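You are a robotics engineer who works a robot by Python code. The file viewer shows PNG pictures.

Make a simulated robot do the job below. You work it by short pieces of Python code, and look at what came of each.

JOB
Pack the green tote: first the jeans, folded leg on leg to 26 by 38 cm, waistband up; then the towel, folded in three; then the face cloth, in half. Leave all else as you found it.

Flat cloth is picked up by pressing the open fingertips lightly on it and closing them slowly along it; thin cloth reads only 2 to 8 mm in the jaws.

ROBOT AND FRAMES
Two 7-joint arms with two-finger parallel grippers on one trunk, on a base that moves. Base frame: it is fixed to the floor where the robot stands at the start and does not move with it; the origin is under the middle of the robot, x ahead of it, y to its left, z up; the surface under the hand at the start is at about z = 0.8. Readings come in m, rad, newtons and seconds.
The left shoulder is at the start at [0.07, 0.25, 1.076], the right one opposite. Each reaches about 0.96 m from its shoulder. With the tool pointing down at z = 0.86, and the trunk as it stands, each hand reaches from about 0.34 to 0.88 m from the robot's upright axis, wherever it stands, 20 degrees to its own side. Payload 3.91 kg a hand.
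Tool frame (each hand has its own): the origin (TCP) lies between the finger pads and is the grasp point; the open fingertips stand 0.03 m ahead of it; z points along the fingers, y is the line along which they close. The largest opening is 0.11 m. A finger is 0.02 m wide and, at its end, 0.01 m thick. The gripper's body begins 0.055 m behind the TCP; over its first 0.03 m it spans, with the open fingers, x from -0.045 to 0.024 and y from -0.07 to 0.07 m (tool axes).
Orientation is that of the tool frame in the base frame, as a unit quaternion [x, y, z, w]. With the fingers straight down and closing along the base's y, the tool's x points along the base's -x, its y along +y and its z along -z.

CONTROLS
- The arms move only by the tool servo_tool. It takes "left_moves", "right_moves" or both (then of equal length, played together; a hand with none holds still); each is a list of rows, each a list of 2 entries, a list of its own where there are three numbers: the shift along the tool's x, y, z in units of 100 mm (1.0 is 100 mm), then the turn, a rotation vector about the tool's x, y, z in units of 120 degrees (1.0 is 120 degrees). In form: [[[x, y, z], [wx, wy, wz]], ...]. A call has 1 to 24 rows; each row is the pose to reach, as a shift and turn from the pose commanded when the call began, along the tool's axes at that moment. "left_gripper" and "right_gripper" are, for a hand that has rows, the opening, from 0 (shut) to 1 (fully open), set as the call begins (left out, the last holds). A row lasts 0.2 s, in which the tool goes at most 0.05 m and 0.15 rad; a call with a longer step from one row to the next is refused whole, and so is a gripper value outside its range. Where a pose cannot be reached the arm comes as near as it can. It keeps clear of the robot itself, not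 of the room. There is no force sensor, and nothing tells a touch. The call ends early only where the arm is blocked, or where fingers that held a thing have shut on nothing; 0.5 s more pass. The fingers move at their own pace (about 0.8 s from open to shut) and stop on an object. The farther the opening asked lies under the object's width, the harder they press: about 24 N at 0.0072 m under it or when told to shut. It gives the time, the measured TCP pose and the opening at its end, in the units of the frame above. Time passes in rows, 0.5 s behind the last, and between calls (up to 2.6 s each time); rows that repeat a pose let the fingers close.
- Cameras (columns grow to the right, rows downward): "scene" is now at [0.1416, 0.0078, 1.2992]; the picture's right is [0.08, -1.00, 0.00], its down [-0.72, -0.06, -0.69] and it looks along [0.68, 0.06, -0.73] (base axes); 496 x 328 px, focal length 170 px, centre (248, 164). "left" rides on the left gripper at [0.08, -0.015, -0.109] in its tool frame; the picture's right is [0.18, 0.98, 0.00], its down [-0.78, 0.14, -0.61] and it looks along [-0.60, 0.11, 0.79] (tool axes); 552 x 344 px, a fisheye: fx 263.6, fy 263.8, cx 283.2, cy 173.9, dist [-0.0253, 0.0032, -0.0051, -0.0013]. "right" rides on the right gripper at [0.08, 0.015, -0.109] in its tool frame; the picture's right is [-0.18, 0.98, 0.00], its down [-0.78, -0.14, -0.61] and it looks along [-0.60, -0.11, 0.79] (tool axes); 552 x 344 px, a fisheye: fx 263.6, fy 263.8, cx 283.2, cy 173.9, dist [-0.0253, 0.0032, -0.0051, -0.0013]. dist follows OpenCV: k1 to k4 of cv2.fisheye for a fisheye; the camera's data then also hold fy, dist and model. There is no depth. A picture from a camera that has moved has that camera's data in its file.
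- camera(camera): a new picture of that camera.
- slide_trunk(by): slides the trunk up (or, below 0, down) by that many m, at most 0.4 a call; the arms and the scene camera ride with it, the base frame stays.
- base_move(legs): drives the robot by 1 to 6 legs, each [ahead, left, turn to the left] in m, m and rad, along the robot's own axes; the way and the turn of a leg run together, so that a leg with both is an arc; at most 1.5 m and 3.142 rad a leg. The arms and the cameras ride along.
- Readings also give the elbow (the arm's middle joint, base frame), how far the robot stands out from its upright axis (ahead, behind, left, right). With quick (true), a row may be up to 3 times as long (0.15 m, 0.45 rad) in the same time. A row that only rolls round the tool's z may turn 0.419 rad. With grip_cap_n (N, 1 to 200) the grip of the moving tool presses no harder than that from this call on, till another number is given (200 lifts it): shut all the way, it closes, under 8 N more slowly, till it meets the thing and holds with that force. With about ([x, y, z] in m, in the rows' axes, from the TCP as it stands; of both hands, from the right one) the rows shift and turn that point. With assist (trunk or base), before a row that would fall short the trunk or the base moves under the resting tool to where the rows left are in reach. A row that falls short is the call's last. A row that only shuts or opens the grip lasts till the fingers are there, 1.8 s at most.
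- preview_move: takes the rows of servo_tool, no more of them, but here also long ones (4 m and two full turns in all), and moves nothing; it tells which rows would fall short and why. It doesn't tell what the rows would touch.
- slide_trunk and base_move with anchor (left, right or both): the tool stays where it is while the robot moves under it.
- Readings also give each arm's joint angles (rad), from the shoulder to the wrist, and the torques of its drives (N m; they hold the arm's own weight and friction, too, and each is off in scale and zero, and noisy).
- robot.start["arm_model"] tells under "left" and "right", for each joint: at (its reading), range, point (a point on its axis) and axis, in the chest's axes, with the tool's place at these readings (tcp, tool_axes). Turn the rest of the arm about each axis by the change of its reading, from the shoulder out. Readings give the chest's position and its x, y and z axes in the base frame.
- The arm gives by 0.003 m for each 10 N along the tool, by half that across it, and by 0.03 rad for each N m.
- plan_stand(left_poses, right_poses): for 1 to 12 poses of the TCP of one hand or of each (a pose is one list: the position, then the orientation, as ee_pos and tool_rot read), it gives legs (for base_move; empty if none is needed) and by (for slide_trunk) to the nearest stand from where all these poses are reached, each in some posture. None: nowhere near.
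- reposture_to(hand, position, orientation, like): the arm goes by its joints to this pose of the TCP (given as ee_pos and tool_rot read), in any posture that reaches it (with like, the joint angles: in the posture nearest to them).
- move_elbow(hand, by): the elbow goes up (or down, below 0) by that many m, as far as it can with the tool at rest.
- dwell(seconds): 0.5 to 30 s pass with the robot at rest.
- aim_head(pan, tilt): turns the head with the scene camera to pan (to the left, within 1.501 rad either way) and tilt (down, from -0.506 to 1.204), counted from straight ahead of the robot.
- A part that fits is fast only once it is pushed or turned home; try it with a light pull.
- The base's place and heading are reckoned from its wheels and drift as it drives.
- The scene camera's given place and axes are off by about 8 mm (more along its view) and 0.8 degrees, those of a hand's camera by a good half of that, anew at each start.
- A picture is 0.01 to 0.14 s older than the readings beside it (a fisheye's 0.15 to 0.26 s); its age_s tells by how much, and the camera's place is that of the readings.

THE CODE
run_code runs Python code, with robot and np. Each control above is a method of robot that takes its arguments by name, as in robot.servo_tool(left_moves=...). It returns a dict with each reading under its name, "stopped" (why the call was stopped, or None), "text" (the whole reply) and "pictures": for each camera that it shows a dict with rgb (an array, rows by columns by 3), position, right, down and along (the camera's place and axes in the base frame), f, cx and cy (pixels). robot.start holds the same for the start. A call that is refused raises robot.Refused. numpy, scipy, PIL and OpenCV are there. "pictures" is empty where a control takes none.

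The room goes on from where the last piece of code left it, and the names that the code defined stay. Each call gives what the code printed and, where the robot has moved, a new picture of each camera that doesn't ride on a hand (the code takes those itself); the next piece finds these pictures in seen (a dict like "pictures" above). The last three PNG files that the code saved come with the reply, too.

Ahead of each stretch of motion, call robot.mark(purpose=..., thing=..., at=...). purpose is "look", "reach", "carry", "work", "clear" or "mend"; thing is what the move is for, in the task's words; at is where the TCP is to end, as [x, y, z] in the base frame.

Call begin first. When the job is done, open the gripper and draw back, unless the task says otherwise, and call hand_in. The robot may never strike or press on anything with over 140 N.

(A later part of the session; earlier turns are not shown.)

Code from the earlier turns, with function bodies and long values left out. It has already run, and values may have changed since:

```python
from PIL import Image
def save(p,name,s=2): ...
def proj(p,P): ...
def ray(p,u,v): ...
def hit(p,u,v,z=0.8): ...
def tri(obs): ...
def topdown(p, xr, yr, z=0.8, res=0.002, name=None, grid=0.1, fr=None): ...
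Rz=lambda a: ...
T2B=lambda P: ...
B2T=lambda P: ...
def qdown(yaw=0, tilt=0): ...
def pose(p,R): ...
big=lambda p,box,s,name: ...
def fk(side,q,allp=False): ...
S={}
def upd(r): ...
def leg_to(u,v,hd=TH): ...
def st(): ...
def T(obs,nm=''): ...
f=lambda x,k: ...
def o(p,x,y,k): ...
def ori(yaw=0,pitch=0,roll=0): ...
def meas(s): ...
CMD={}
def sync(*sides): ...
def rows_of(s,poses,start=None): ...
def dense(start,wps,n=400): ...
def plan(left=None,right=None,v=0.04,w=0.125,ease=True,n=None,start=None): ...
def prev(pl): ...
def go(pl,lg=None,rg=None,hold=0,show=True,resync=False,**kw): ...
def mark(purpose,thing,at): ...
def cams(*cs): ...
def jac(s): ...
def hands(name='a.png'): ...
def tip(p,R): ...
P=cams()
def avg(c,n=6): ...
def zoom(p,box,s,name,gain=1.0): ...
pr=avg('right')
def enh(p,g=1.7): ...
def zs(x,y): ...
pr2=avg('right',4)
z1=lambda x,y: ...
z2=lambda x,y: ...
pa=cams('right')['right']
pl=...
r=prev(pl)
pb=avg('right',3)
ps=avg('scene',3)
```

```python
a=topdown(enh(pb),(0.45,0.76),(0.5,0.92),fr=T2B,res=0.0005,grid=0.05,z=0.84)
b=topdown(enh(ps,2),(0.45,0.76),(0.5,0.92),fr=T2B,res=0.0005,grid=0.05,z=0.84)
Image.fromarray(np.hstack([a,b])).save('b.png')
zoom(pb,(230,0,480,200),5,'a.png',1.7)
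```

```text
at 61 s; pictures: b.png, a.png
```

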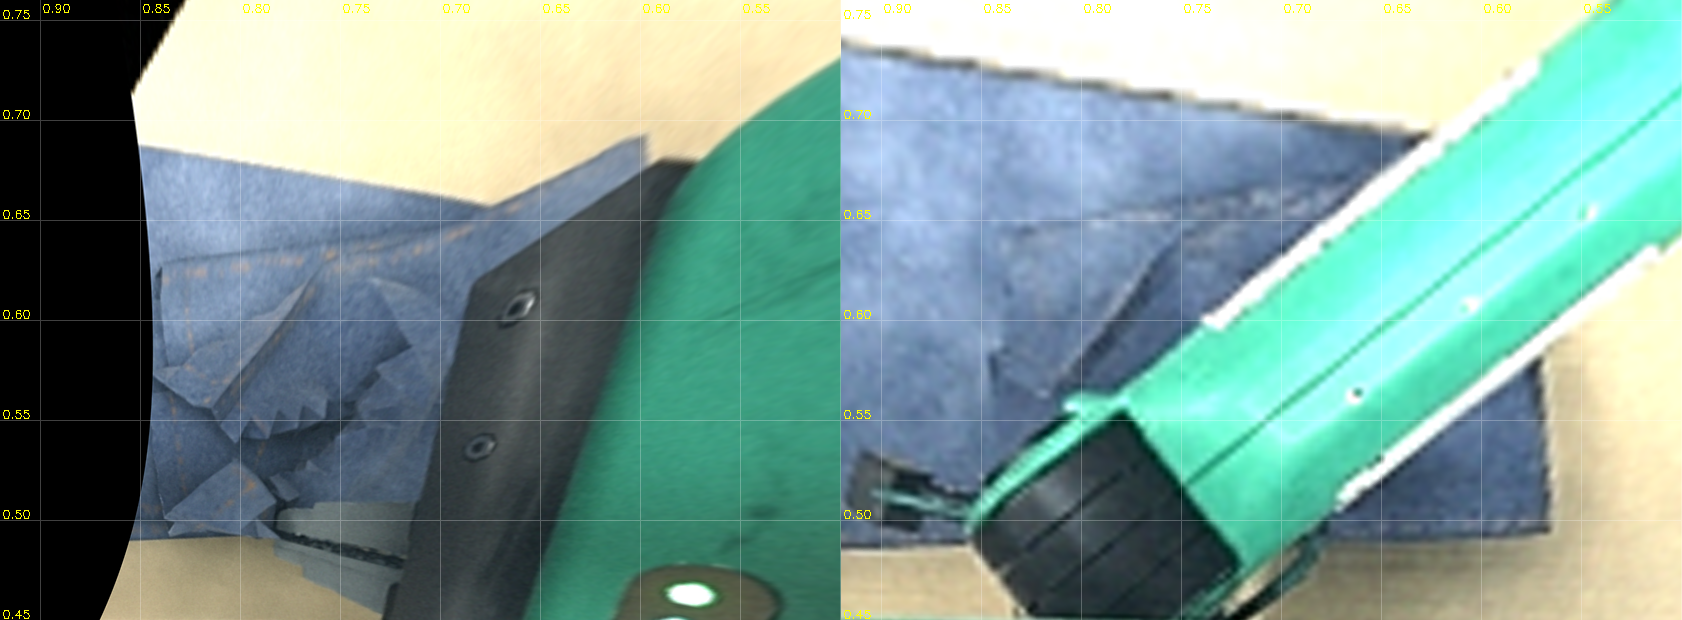

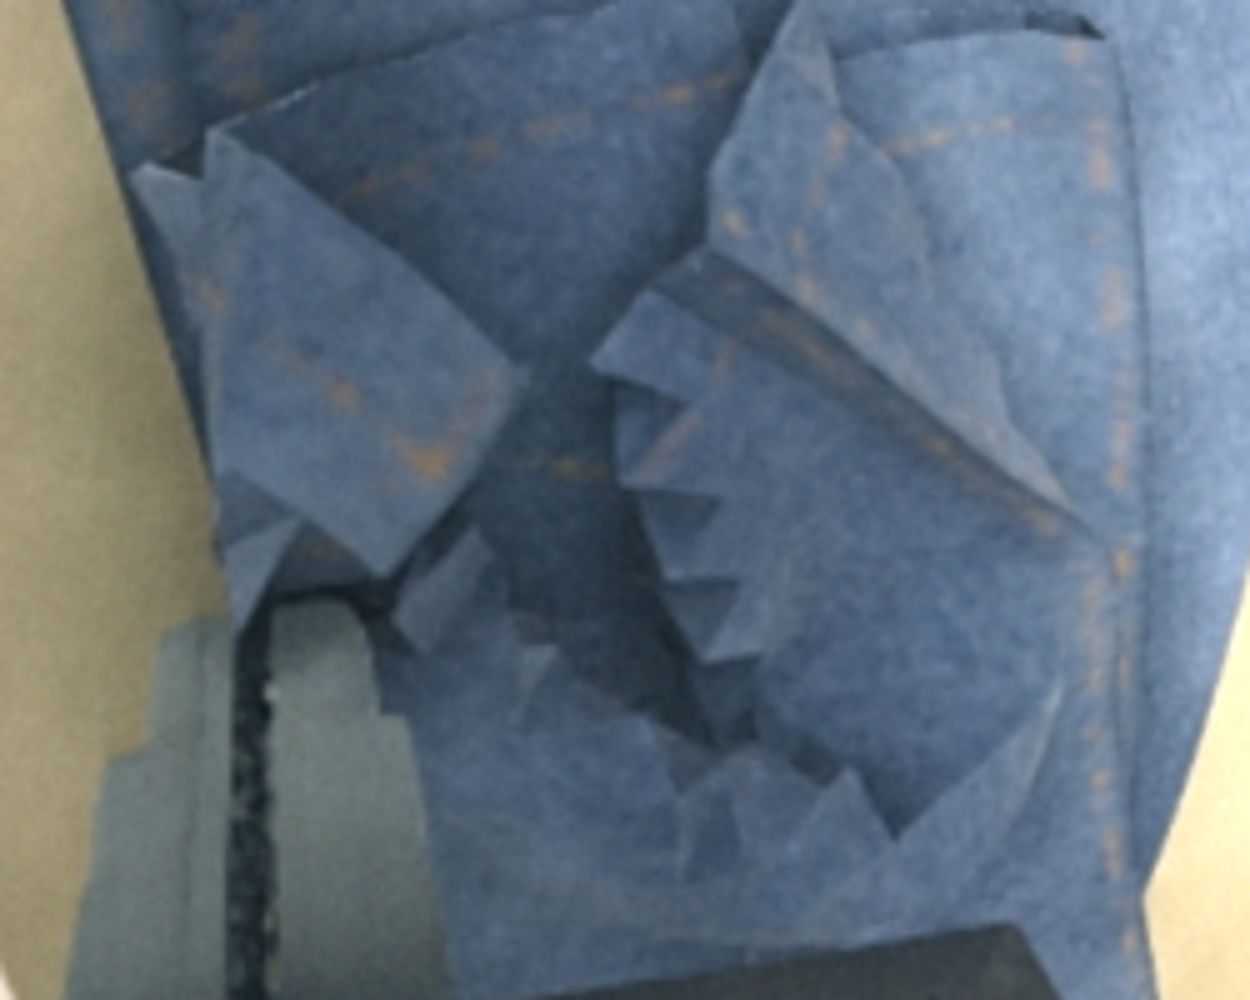

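```python
T([(pb,230+f(708,5),f(250,5)),(ps,190+f(290,8),195+f(398,8))],'inseam end')
T([(pb,230+f(1100,5),f(540,5)),(ps,190+f(420,8),195+f(232,8))],'kink')
mark('mend','jeans',[0.574,0.80,0.92])
pl=plan(right=[tip([0.488,0.77,0.875],ori(-90,8)),tip([0.52,0.78,0.90],ori(-72,3)),tip([0.574,0.80,0.892],ori(-38))],v=0.03,w=0.14)
pl={s:[CMD[s]]*1+p for s,p in pl.items()}
r=prev(pl)
if 'every row' in r['text']: go(pl,rg=0.03,resync=True)
pc=avg('right',4)
zoom(pc,(100,0,460,230),4,'a.png',1.8)
topdown(enh(pc),(0.45,0.76),(0.5,0.92),fr=T2B,res=0.0005,grid=0.05,z=0.84,name='b.png');
```

```text
inseam end [0.5612 0.8138 0.8354] [array([ 3.3, -2.5]), array([0.4, 0.7])]
kink [0.6394 0.755  0.8303] [array([ 2. , -1.8]), array([0.4, 0.5])]
every row is in reach
t 63.4 base [0.231 0.738] -1.4 chest z 1.2746 stop None
left [0.6856 1.2872 0.9047] z [ 0.   -0.17 -0.99] y [-0.01  0.99 -0.17] open 0.0598 elb [0.39 1.38 1.32] q [-0.83  1.78  0.2   1.73  1.83 -0.88  0.14]
right [0.5736 0.7996 0.9221] z [ 0.  0. -1.] y [0.61 0.79 0.  ] open 0.0299 elb [0.69 0.45 1.19] q [ 1.36  0.12 -1.86  2.03 -1.91  1.39 -0.52]
 err right [-0.4 -0.4  0.1] [ 0.08 -0.24  0.1 ] tq [18.58, 0.59, 6.61, 2.11, -0.16, -0.11, 0.0]
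at 63 s; pictures: scene, a.png, b.png
```

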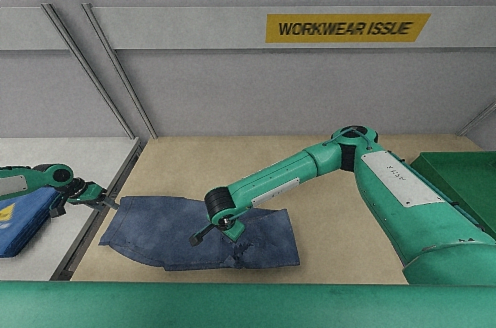

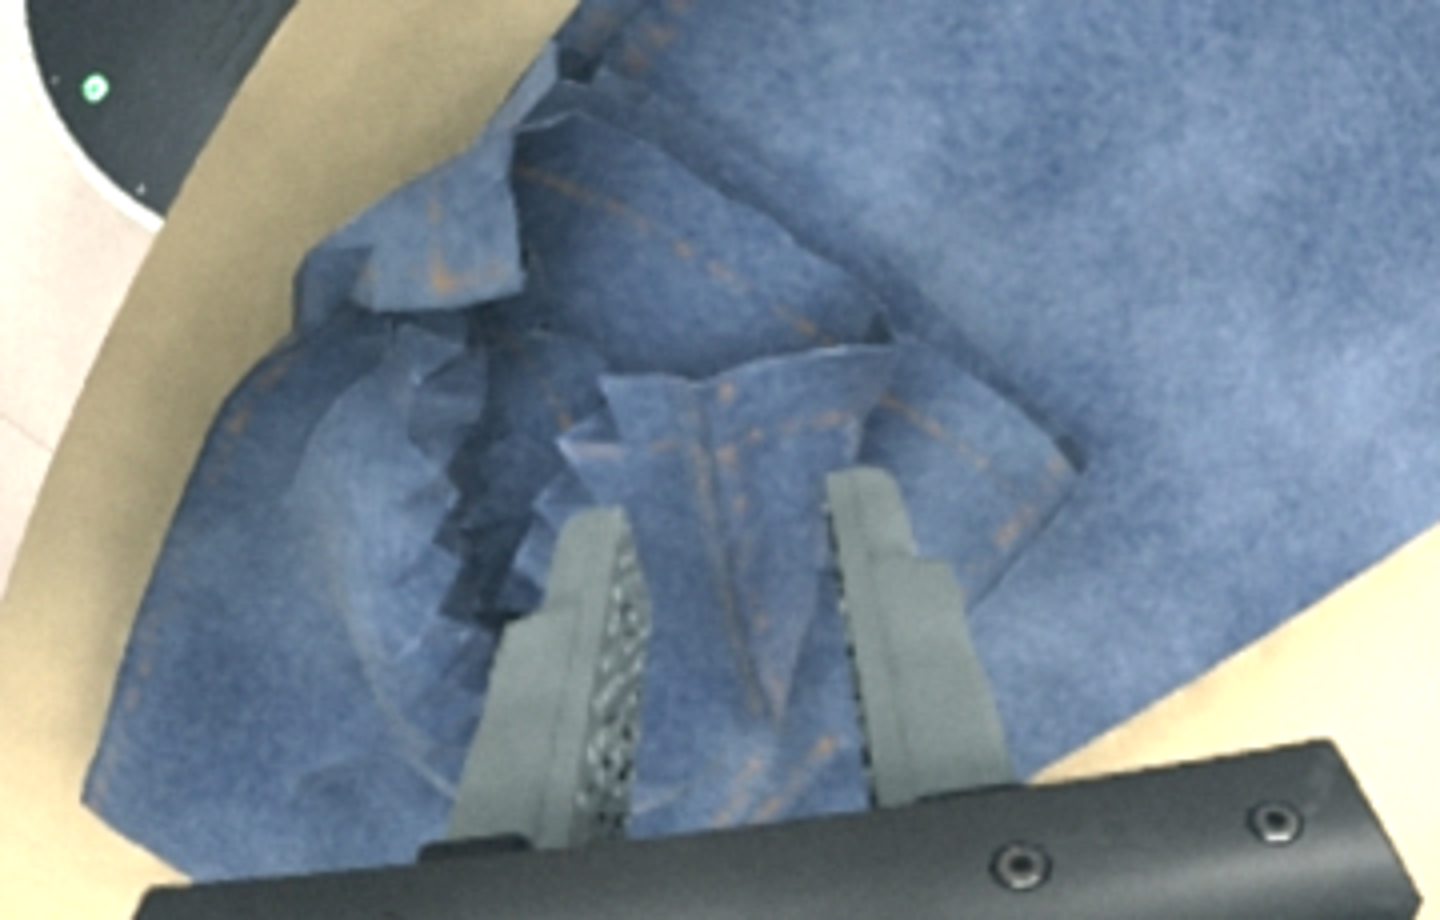

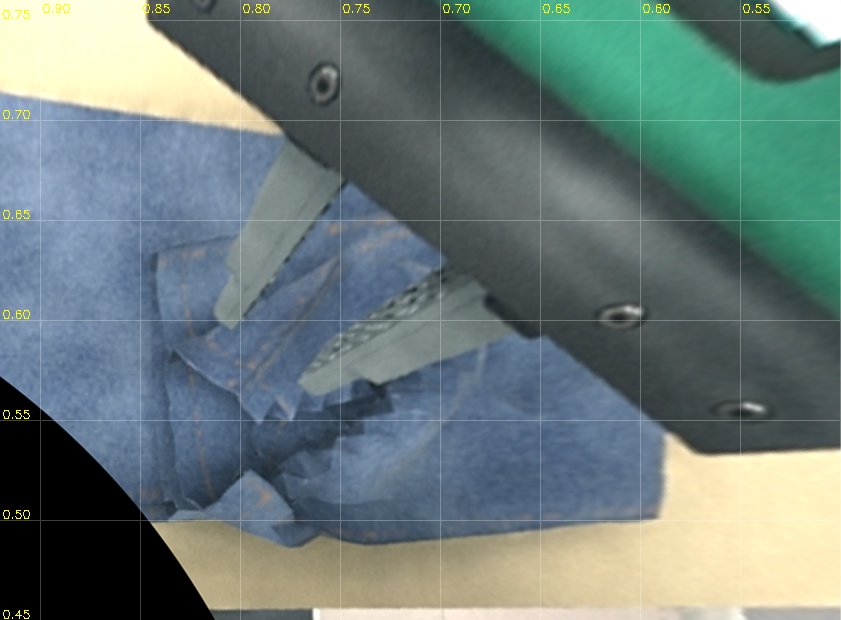

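```python
mark('mend','jeans',[0.575,0.794,0.858])
go(plan(right=[tip([0.575,0.794,0.828],ori(-38))],v=0.025),show=False)
go({'right':[CMD['right']]},rg=0,grip_cap_n=30)
pa=cams('right')['right']
mark('mend','jeans',[0.67,0.81,0.865])
pl=plan(right=[tip([0.59,0.80,0.865],ori(-48,-4)),tip([0.63,0.808,0.862],ori(-68,-16)),tip([0.658,0.81,0.836],ori(-83,-28))],v=0.02)
r=prev(pl)
if 'every row' in r['text'] and S['right_opening']>0.001: go(pl)
pb=avg('right',3); ps=avg('scene',3)
Image.fromarray(np.hstack([enh(pa,1.5)['rgb'],enh(pb,1.5)['rgb']])).resize((1656,516),Image.LANCZOS).save('a.png')
zoom(ps,(190,195,315,280),8,'b.png',2.0)
```

```text
t 69.8 base [0.231 0.738] -1.4 chest z 1.2746 stop None
left [0.6856 1.2872 0.9048] z [ 0.   -0.17 -0.99] y [-0.01  0.99 -0.17] open 0.0598 elb [0.39 1.38 1.32] q [-0.83  1.78  0.2   1.73  1.83 -0.88  0.14]
right [0.5749 0.7943 0.8578] z [ 0. -0. -1.] y [ 0.62  0.79 -0.  ] open 0.0027 elb [0.68 0.45 1.15] q [ 1.28  0.12 -1.95  1.95 -2.01  1.31 -0.55]
 err right [-0.1  0.3 -0.2] [-0.13 -0.1   0.  ] tq [17.8, 0.21, 6.85, 2.75, -0.14, -0.25, -0.03]
every row is in reach
t 72.5 base [0.231 0.738] -1.4 chest z 1.2745 stop None
left [0.6856 1.2873 0.9046] z [ 0.   -0.17 -0.98] y [-0.01  0.98 -0.17] open 0.0598 elb [0.39 1.38 1.32] q [-0.83  1.78  0.2   1.74  1.83 -0.88  0.14]
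right [0.6722 0.8106 0.8626] z [-0.47 -0.   -0.88] y [ 0.88  0.12 -0.47] open 0.0027 elb [0.67 0.46 1.12] q [ 1.19  0.1  -1.72  1.42 -1.45  1.46 -0.41]
 err right [0.1 0.6 0.1] [0.03 0.12 0.18] tq [21.41, -1.28, 7.3, 2.34, 0.21, -0.18, -0.01]
at 73 s; pictures: scene, a.png, b.png
```

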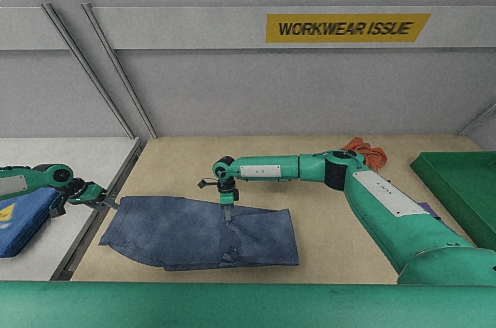

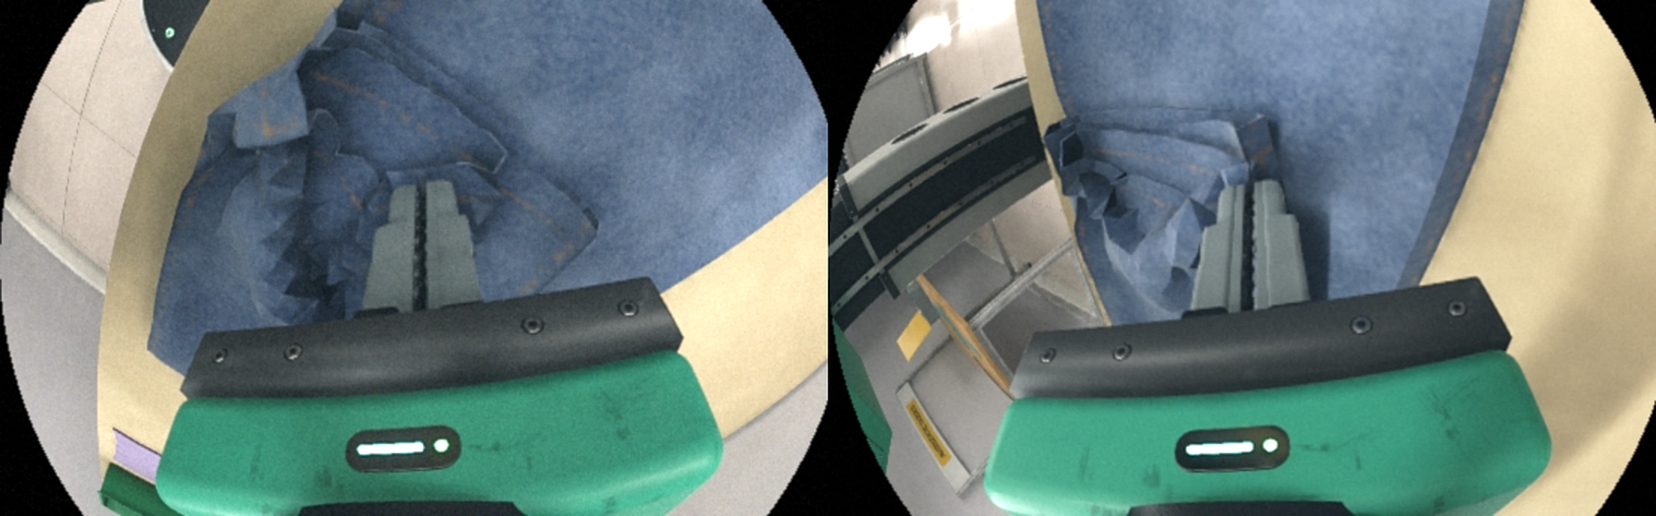

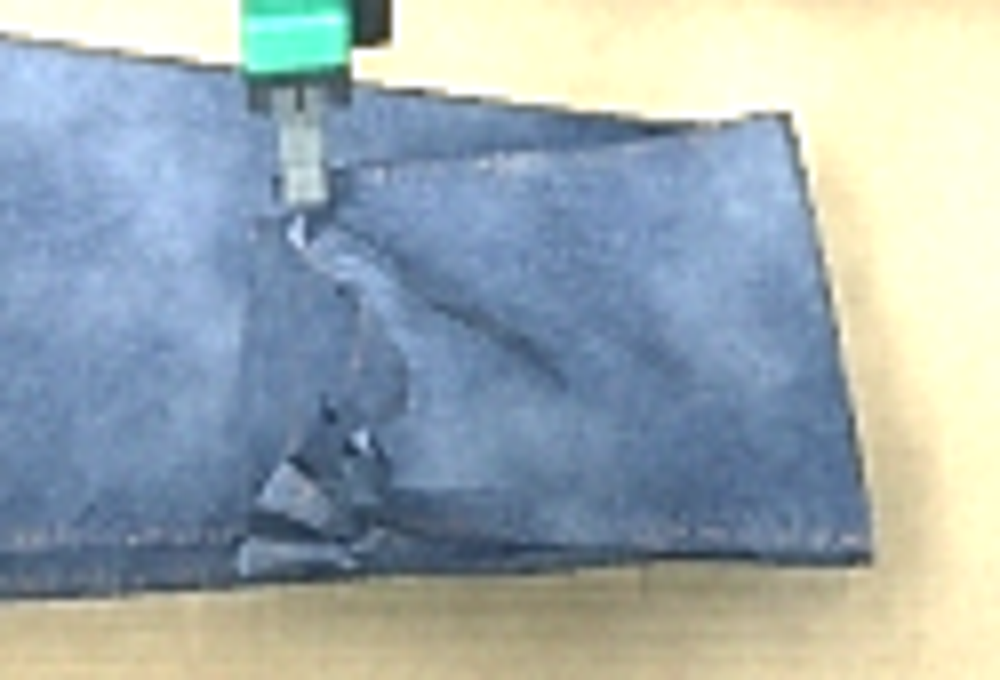

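```python
mark('mend','jeans',[0.688,0.825,0.86])
go(plan(right=[tip([0.672,0.824,0.833],ori(-83,-32))],v=0.015),show=False)
mark('mend','jeans',[0.54,0.80,0.93])
pl=plan(right=[tip([0.685,0.826,0.865],ori(-83,-28)),tip([0.64,0.82,0.905],ori(-75,-12)),tip([0.53,0.80,0.90],ori(-60))],v=0.035,w=0.14)
pl={s:[CMD[s]]*1+p for s,p in pl.items()}
r=prev(pl)
if 'every row' in r['text']: go(pl,rg=0.03,resync=True)
pd=avg('right',4)
zoom(pd,(100,0,460,230),4,'a.png',1.8)
topdown(enh(pd),(0.45,0.76),(0.5,0.92),fr=T2B,res=0.0005,grid=0.05,z=0.83,name='b.png');
```

```text
every row is in reach
t 76.4 base [0.231 0.738] -1.4 chest z 1.2759 stop None
left [0.6856 1.2872 0.9049] z [ 0.   -0.17 -0.99] y [-0.01  0.99 -0.17] open 0.0598 elb [0.39 1.38 1.32] q [-0.83  1.78  0.2   1.73  1.84 -0.87  0.14]
right [0.5299 0.8009 0.9311] z [ 0. -0. -1.] y [ 0.86  0.5  -0.  ] open 0.0296 elb [0.69 0.47 1.19] q [ 1.36  0.07 -1.88  2.11 -1.92  1.42 -0.01]
 err right [-0.1  0.9  1.1] [-0.15 -0.07  0.14] tq [16.95, 0.7, 6.34, 1.97, -0.12, -0.12, -0.03]
at 76 s; pictures: scene, a.png, b.png
```

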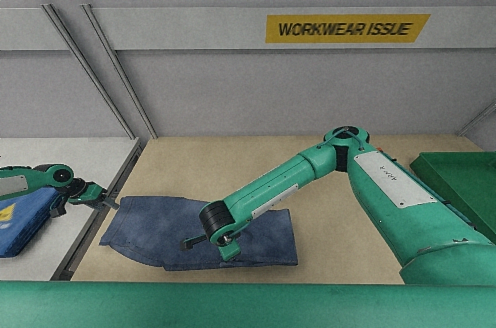

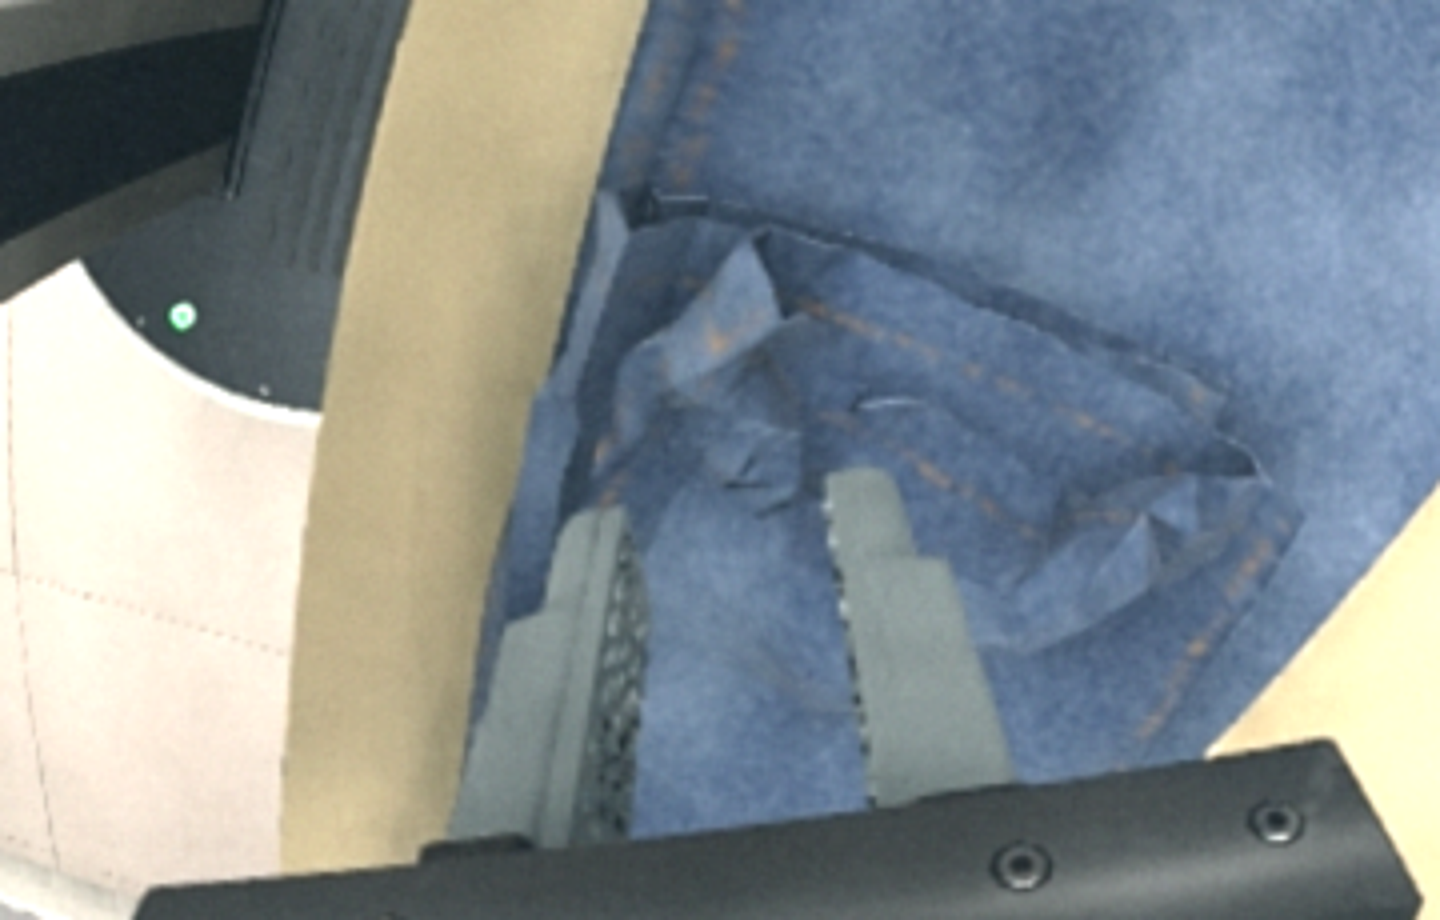

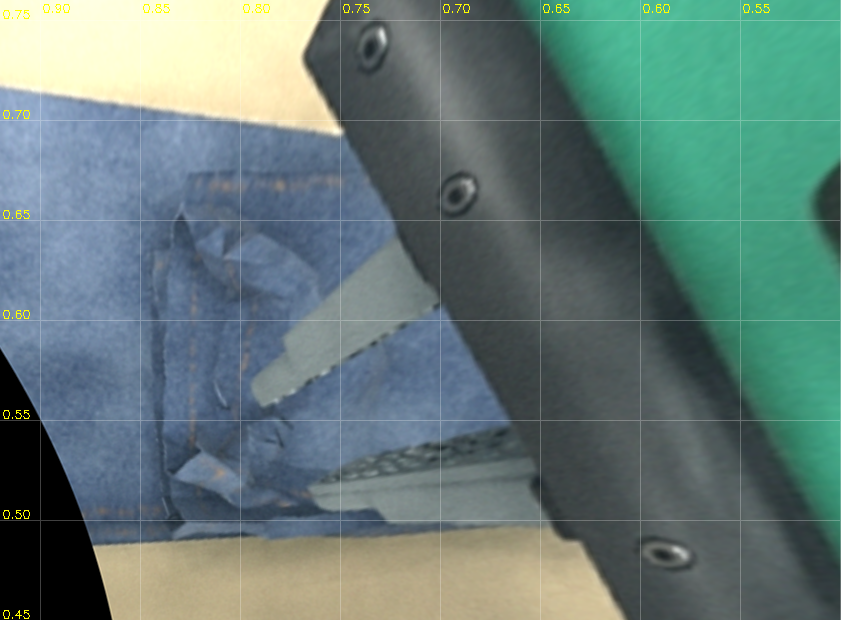

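```python
mark('mend','jeans',[0.523,0.812,0.855])
go(plan(right=[tip([0.523,0.812,0.858],ori(-95)),tip([0.523,0.812,0.825],ori(-100))],v=0.025,w=0.2*0.7),rg=0.025,show=False)
go({'right':[CMD['right']]},rg=0,grip_cap_n=30)
pa=cams('right')['right']
mark('mend','jeans',[0.488,0.825,0.86])
pl=plan(right=[tip([0.512,0.818,0.845],ori(-96,5)),tip([0.494,0.826,0.83],ori(-92,11))],v=0.015)
r=prev(pl)
if 'every row' in r['text'] and S['right_opening']>0.001: go(pl)
pb=avg('right',3); ps=avg('scene',3)
Image.fromarray(np.hstack([enh(pa,1.5)['rgb'],enh(pb,1.5)['rgb']])).resize((1656,516),Image.LANCZOS).save('a.png')
```

```text
t 79.0 base [0.231 0.738] -1.4 chest z 1.2759 stop None
left [0.6856 1.2872 0.9048] z [ 0.   -0.17 -0.99] y [-0.01  0.99 -0.17] open 0.0598 elb [0.39 1.38 1.32] q [-0.83  1.78  0.2   1.73  1.84 -0.87  0.14]
right [0.5233 0.8128 0.8547] z [-0. -0. -1.] y [ 0.98 -0.17 -0.  ] open 0.0 elb [0.66 0.47 1.11] q [ 1.15  0.07 -1.91  1.99 -2.11  1.43  0.62]
 err right [ 0.3  0.8 -0.3] [-0.1   0.24  0.  ] tq [15.86, -1.15, 6.13, 3.76, -0.25, -0.14, 0.01]
every row is in reach
at 79 s; pictures: scene, a.png
```

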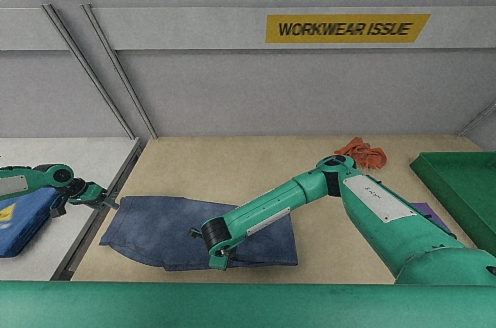

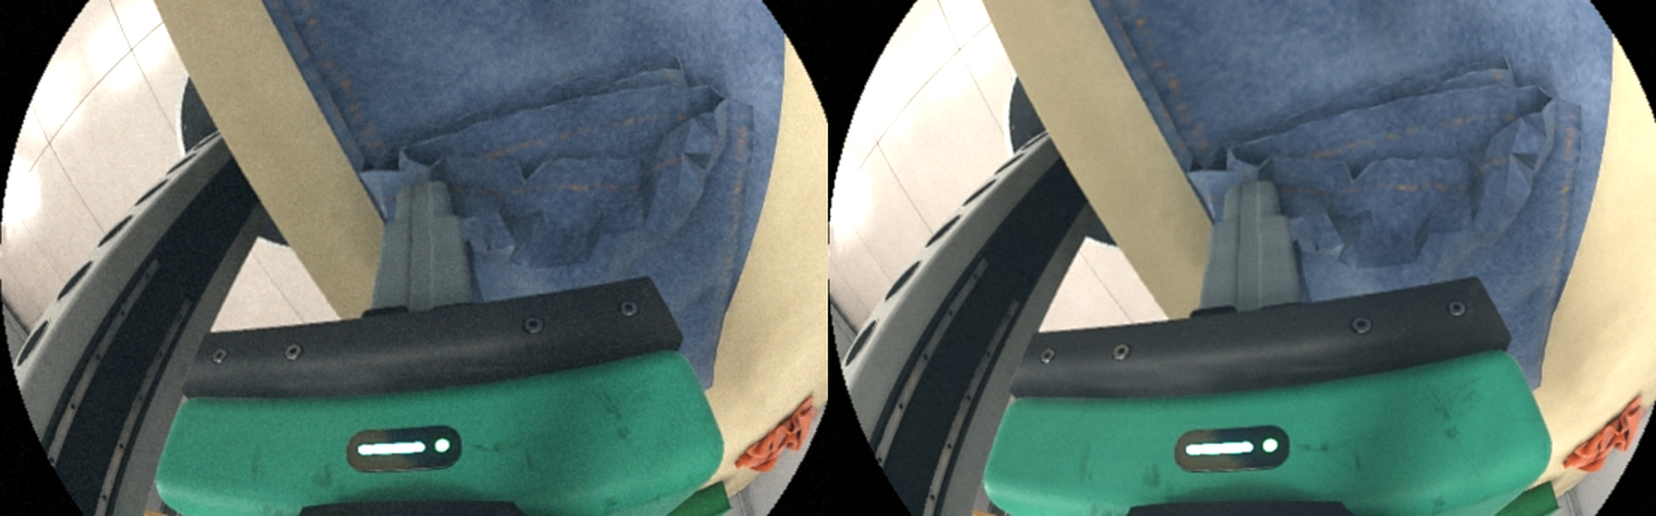

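```python
mark('mend','jeans',[0.49,0.83,0.85])
pl=plan(right=[tip([0.522,0.812,0.818],ori(-100)),tip([0.497,0.826,0.816],ori(-96,4))],v=0.012)
go(pl)
mark('clear','jeans',[0.60,0.50,0.93])
pl=plan(right=[tip([0.492,0.828,0.87],ori(-92,3)),tip([0.53,0.72,0.92],ori(-60,0,5)),tip([0.60,0.48,0.90],ori(0,0,15))],v=0.045,w=0.14)
r=prev(pl)
if 'every row' in r['text']: go(pl,rg=0.09,resync=True)
ps=avg('scene'); pe=avg('right',3)
zoom(ps,(90,180,330,285),6,'a.png',1.8)
zoom(pe,(0,0,552,344),2,'b.png',1.5)
topdown(enh(ps),(0.42,0.85),(0.45,1.38),fr=T2B,res=0.0008,grid=0.05,z=0.815,name='c.png');
```

```text
t 80.5 base [0.231 0.738] -1.4 chest z 1.2758 stop None
left [0.6856 1.2873 0.9048] z [ 0.   -0.17 -0.99] y [-0.01  0.99 -0.17] open 0.0598 elb [0.39 1.38 1.32] q [-0.84  1.78  0.2   1.73  1.84 -0.87  0.14]
right [0.4951 0.8266 0.8457] z [ 0.07  0.   -1.  ] y [ 0.99 -0.11  0.07] open 0.0 elb [0.66 0.5  1.1 ] q [ 1.13 -0.01 -1.97  2.   -2.2   1.47  0.67]
 err right [ 0.2  0.6 -0.2] [ 0.06  0.17 -0.08] tq [15.39, -1.19, 6.44, 4.05, -0.19, -0.2, -0.07]
every row is in reach
t 83.7 base [0.231 0.738] -1.4 chest z 1.274 stop None
left [0.6854 1.2869 0.905 ] z [ 0.   -0.17 -0.99] y [-0.01  0.99 -0.17] open 0.0598 elb [0.39 1.38 1.32] q [-0.83  1.78  0.2   1.73  1.84 -0.88  0.14]
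right [0.6005 0.4719 0.9271] z [ 0.    0.26 -0.96] y [-0.    0.96  0.26] open 0.0901 elb [0.45 0.12 1.27] q [ 1.6   1.2  -2.16  2.32 -1.85  0.91 -2.02]
 err right [ 0.5 -0.3 -1.9] [ 0.31 -0.1  -0.  ] tq [12.09, 1.21, 5.21, 2.48, -0.05, -0.47, 0.07]
at 84 s; pictures: scene, a.png, b.png, c.png
```

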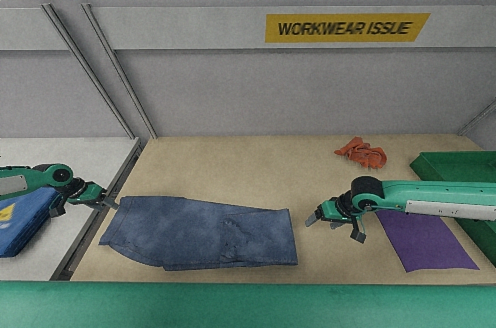

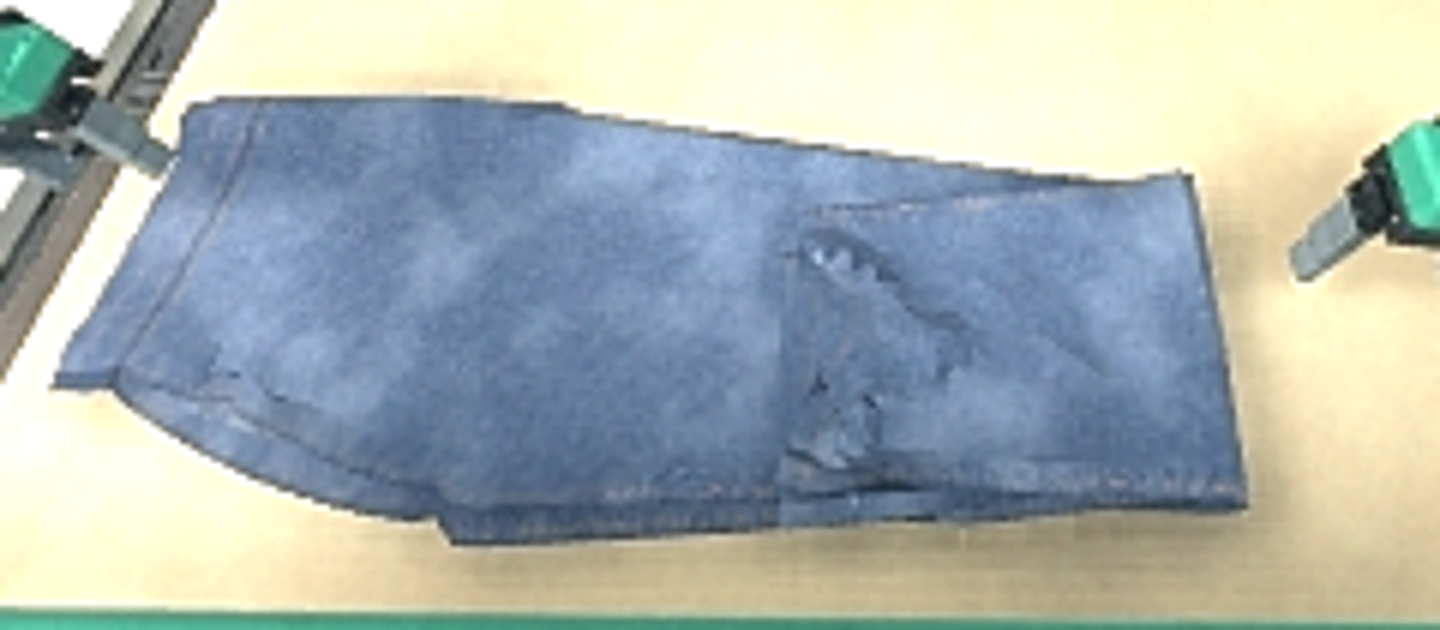

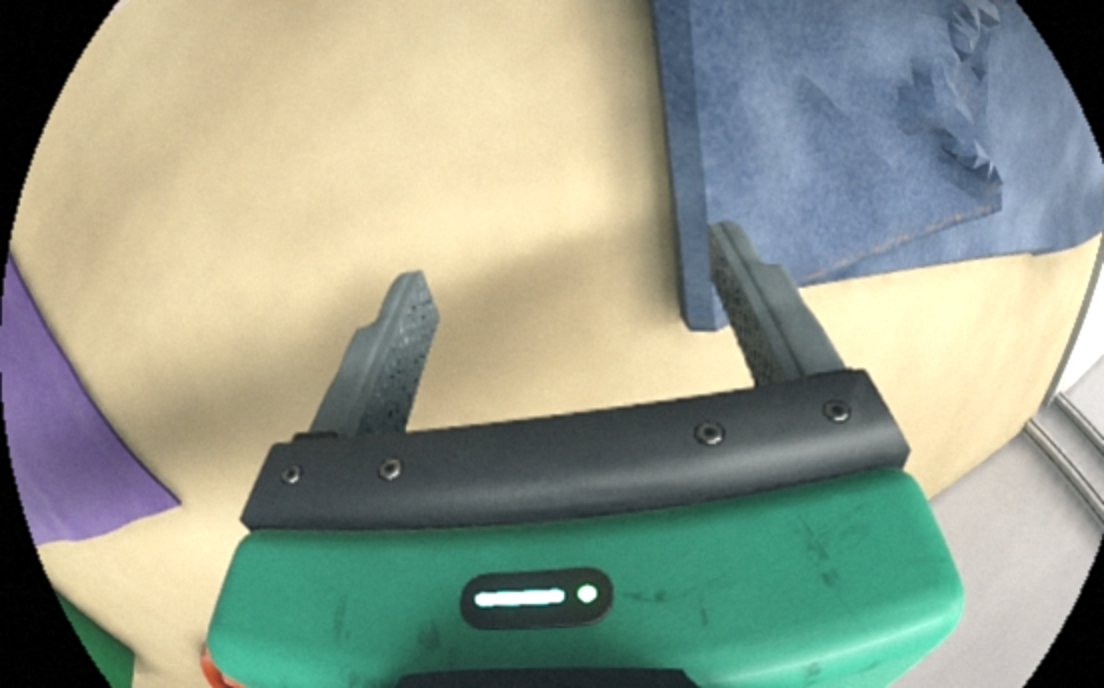

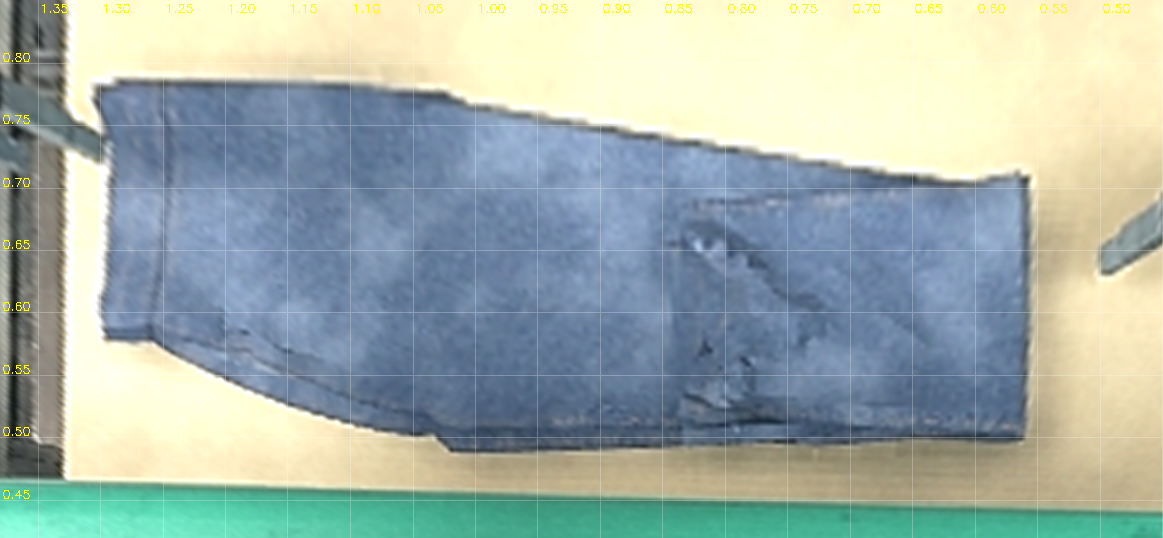

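```python
sync('left')
mark('work','jeans',[0.68,1.317,0.835])
pl=plan(left=[tip([0.68,1.257,0.84],ori(0,0,-2)),tip([0.68,1.255,0.801],ori(0,0,0))],v=0.025)
go(pl,lg=0.02)
pl=plan(left=[tip([0.68,1.317,0.801],ori(0,0,0))],v=0.014)
go(pl)
pa=avg('left',3); ps=avg('scene',4)
zoom(pa,(0,0,552,344),2,'a.png',1.3)
topdown(enh(ps),(0.42,0.85),(0.52,1.45),fr=T2B,res=0.0008,grid=0.05,z=0.815,name='c.png');
```

```text
t 85.2 base [0.231 0.738] -1.4 chest z 1.2742 stop None
left [0.6796 1.2544 0.836 ] z [ 0.    0.01 -1.  ] y [0.   1.   0.01] open 0.0201 elb [0.49 1.34 1.33] q [-1.14  2.03  0.22  1.77  1.59 -0.6   0.53]
right [0.5997 0.4713 0.9269] z [ 0.    0.26 -0.97] y [0.   0.97 0.26] open 0.0901 elb [0.45 0.12 1.27] q [ 1.6   1.2  -2.16  2.32 -1.85  0.91 -2.02]
 err left [-0.4 -0.6  5. ] [ 0.36 -0.05 -0.17] tq [11.96, 6.23, 3.74, 1.21, 0.23, 0.47, -0.12]
t 86.7 base [0.231 0.738] -1.4 chest z 1.274 stop None
left [0.6813 1.3139 0.8364] z [ 0. -0. -1.] y [ 0.  1. -0.] open 0.019 elb [0.45 1.36 1.32] q [-1.13  1.93  0.24  1.65  1.72 -0.65  0.27]
right [0.5993 0.4706 0.9269] z [ 0.    0.26 -0.97] y [0.   0.97 0.26] open 0.0901 elb [0.45 0.12 1.27] q [ 1.6   1.2  -2.16  2.32 -1.85  0.92 -2.02]
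 err left [ 1.3 -3.1  5.4] [-0.09 -0.13 -0.28] tq [11.0, 6.22, 1.9, -3.09, -0.81, -0.17, 0.08]
at 87 s; pictures: scene, a.png, c.png
```

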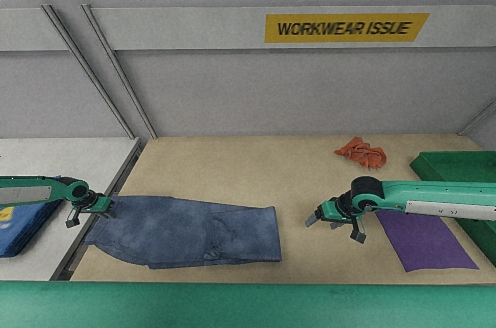

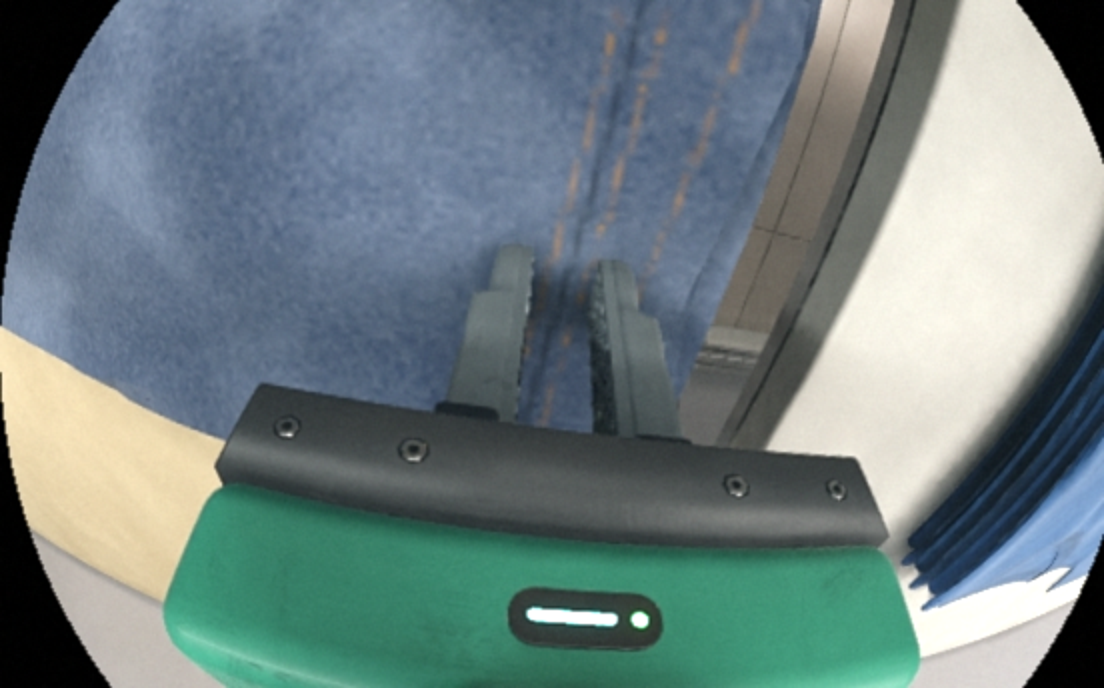

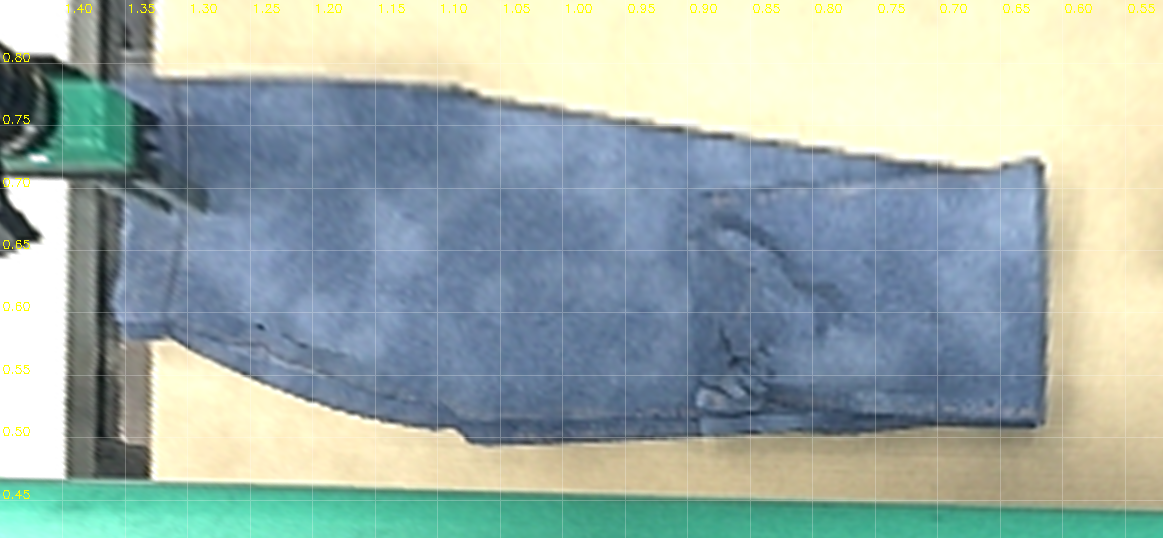

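```python
a=topdown(enh(pa,1.3),(0.62,0.82),(1.25,1.55),fr=T2B,res=0.0004,grid=0.01,z=0.803)
b=topdown(enh(P['left'],1.3),(0.62,0.82),(1.25,1.55),fr=T2B,res=0.0004,grid=0.01,z=0.803)
Image.fromarray(np.hstack([a,b])).save('a.png')
for nm,(x,y) in dict(cloth=(752,200),top=(722,245),nb_top=(872,200),nb_low=(838,200),shirt=(905,560)).items(): print(nm,B2T(hit(pa,f(x,2),f(y,2),0.803)).round(4))
print(B2T(pa['position']),B2T(P['left']['position']))
```

```text
cloth [0.6452 1.3628 0.803 ]
top [0.6619 1.3583 0.803 ]
nb_top [0.6336 1.4041 0.803 ]
nb_low [0.6373 1.3915 0.803 ]
shirt [0.8598 1.5942 0.803 ]
[0.60032435 1.29927914 0.9453    ] [0.60461584 1.29041217 1.015     ]
at 87 s; pictures: a.png
```

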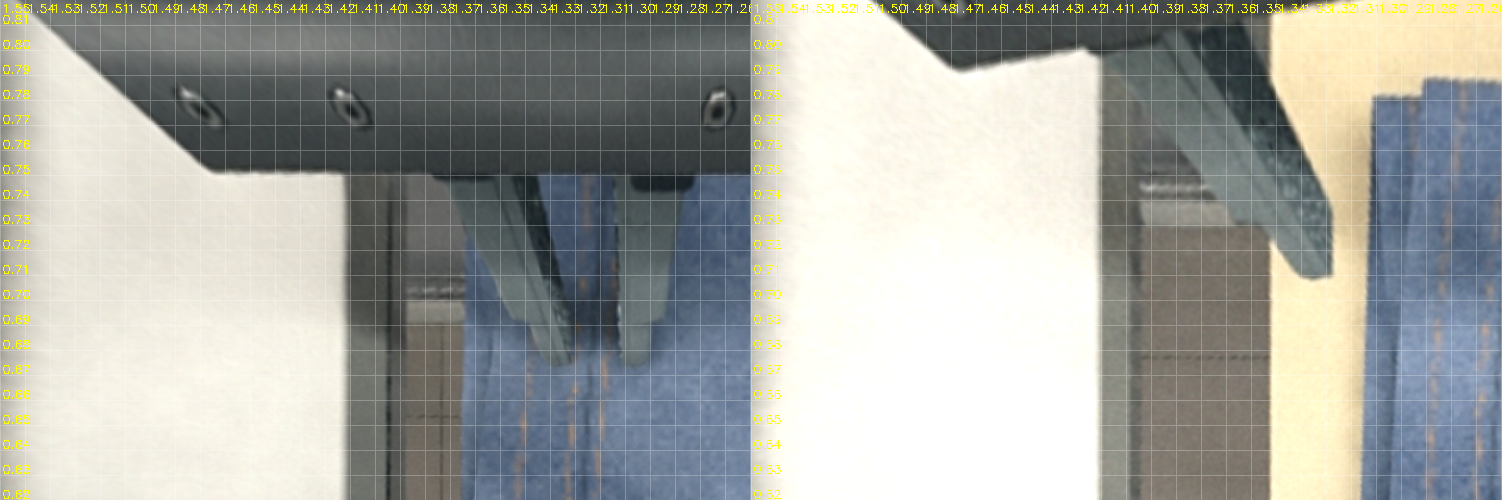

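```python
def lowtip(E,R,w,sgn=1): return tip(np.array(E,float)-sgn*(w/2)*R[:,1],R)
mark('reach','jeans',[0.68,1.335,0.852])
go(plan(left=[tip([0.68,1.32,0.835],ori(0,0,-5))],v=0.025),show=False)
R45=ori(0,0,-45); w=0.06
pl=plan(left=[lowtip([0.68,1.378,0.835],ori(0,0,-32),w),lowtip([0.68,1.384,0.815],R45,w)],v=0.025,w=0.13)
pl2=plan(left=[lowtip([0.68,1.372,0.80],R45,w),lowtip([0.68,1.354,0.788],R45,w),lowtip([0.68,1.350,0.806],R45,w),lowtip([0.68,1.333,0.810],R45,w)],v=0.012,start={'left':pl['left'][-1]},ease=False)
pl['left']+=pl2['left']
r=prev(pl)
if 'every row' in r['text']: go(pl,lg=w)
pa=avg('left',3); zoom(pa,(0,0,552,344),2,'a.png',1.3)
```

```text
left hand would fall short: row 5, 6, 7, 8, 9, 10, 11, 12, 13, 14 (row 5: joint 1, 5 at its end (1 is at the shoulder); short by 0.005 m and 0.052 rad; another posture of the arm reaches the last pose; with assist the robot looks for a place from which the rows are in reach)
at 87 s; pictures: scene, a.png
```

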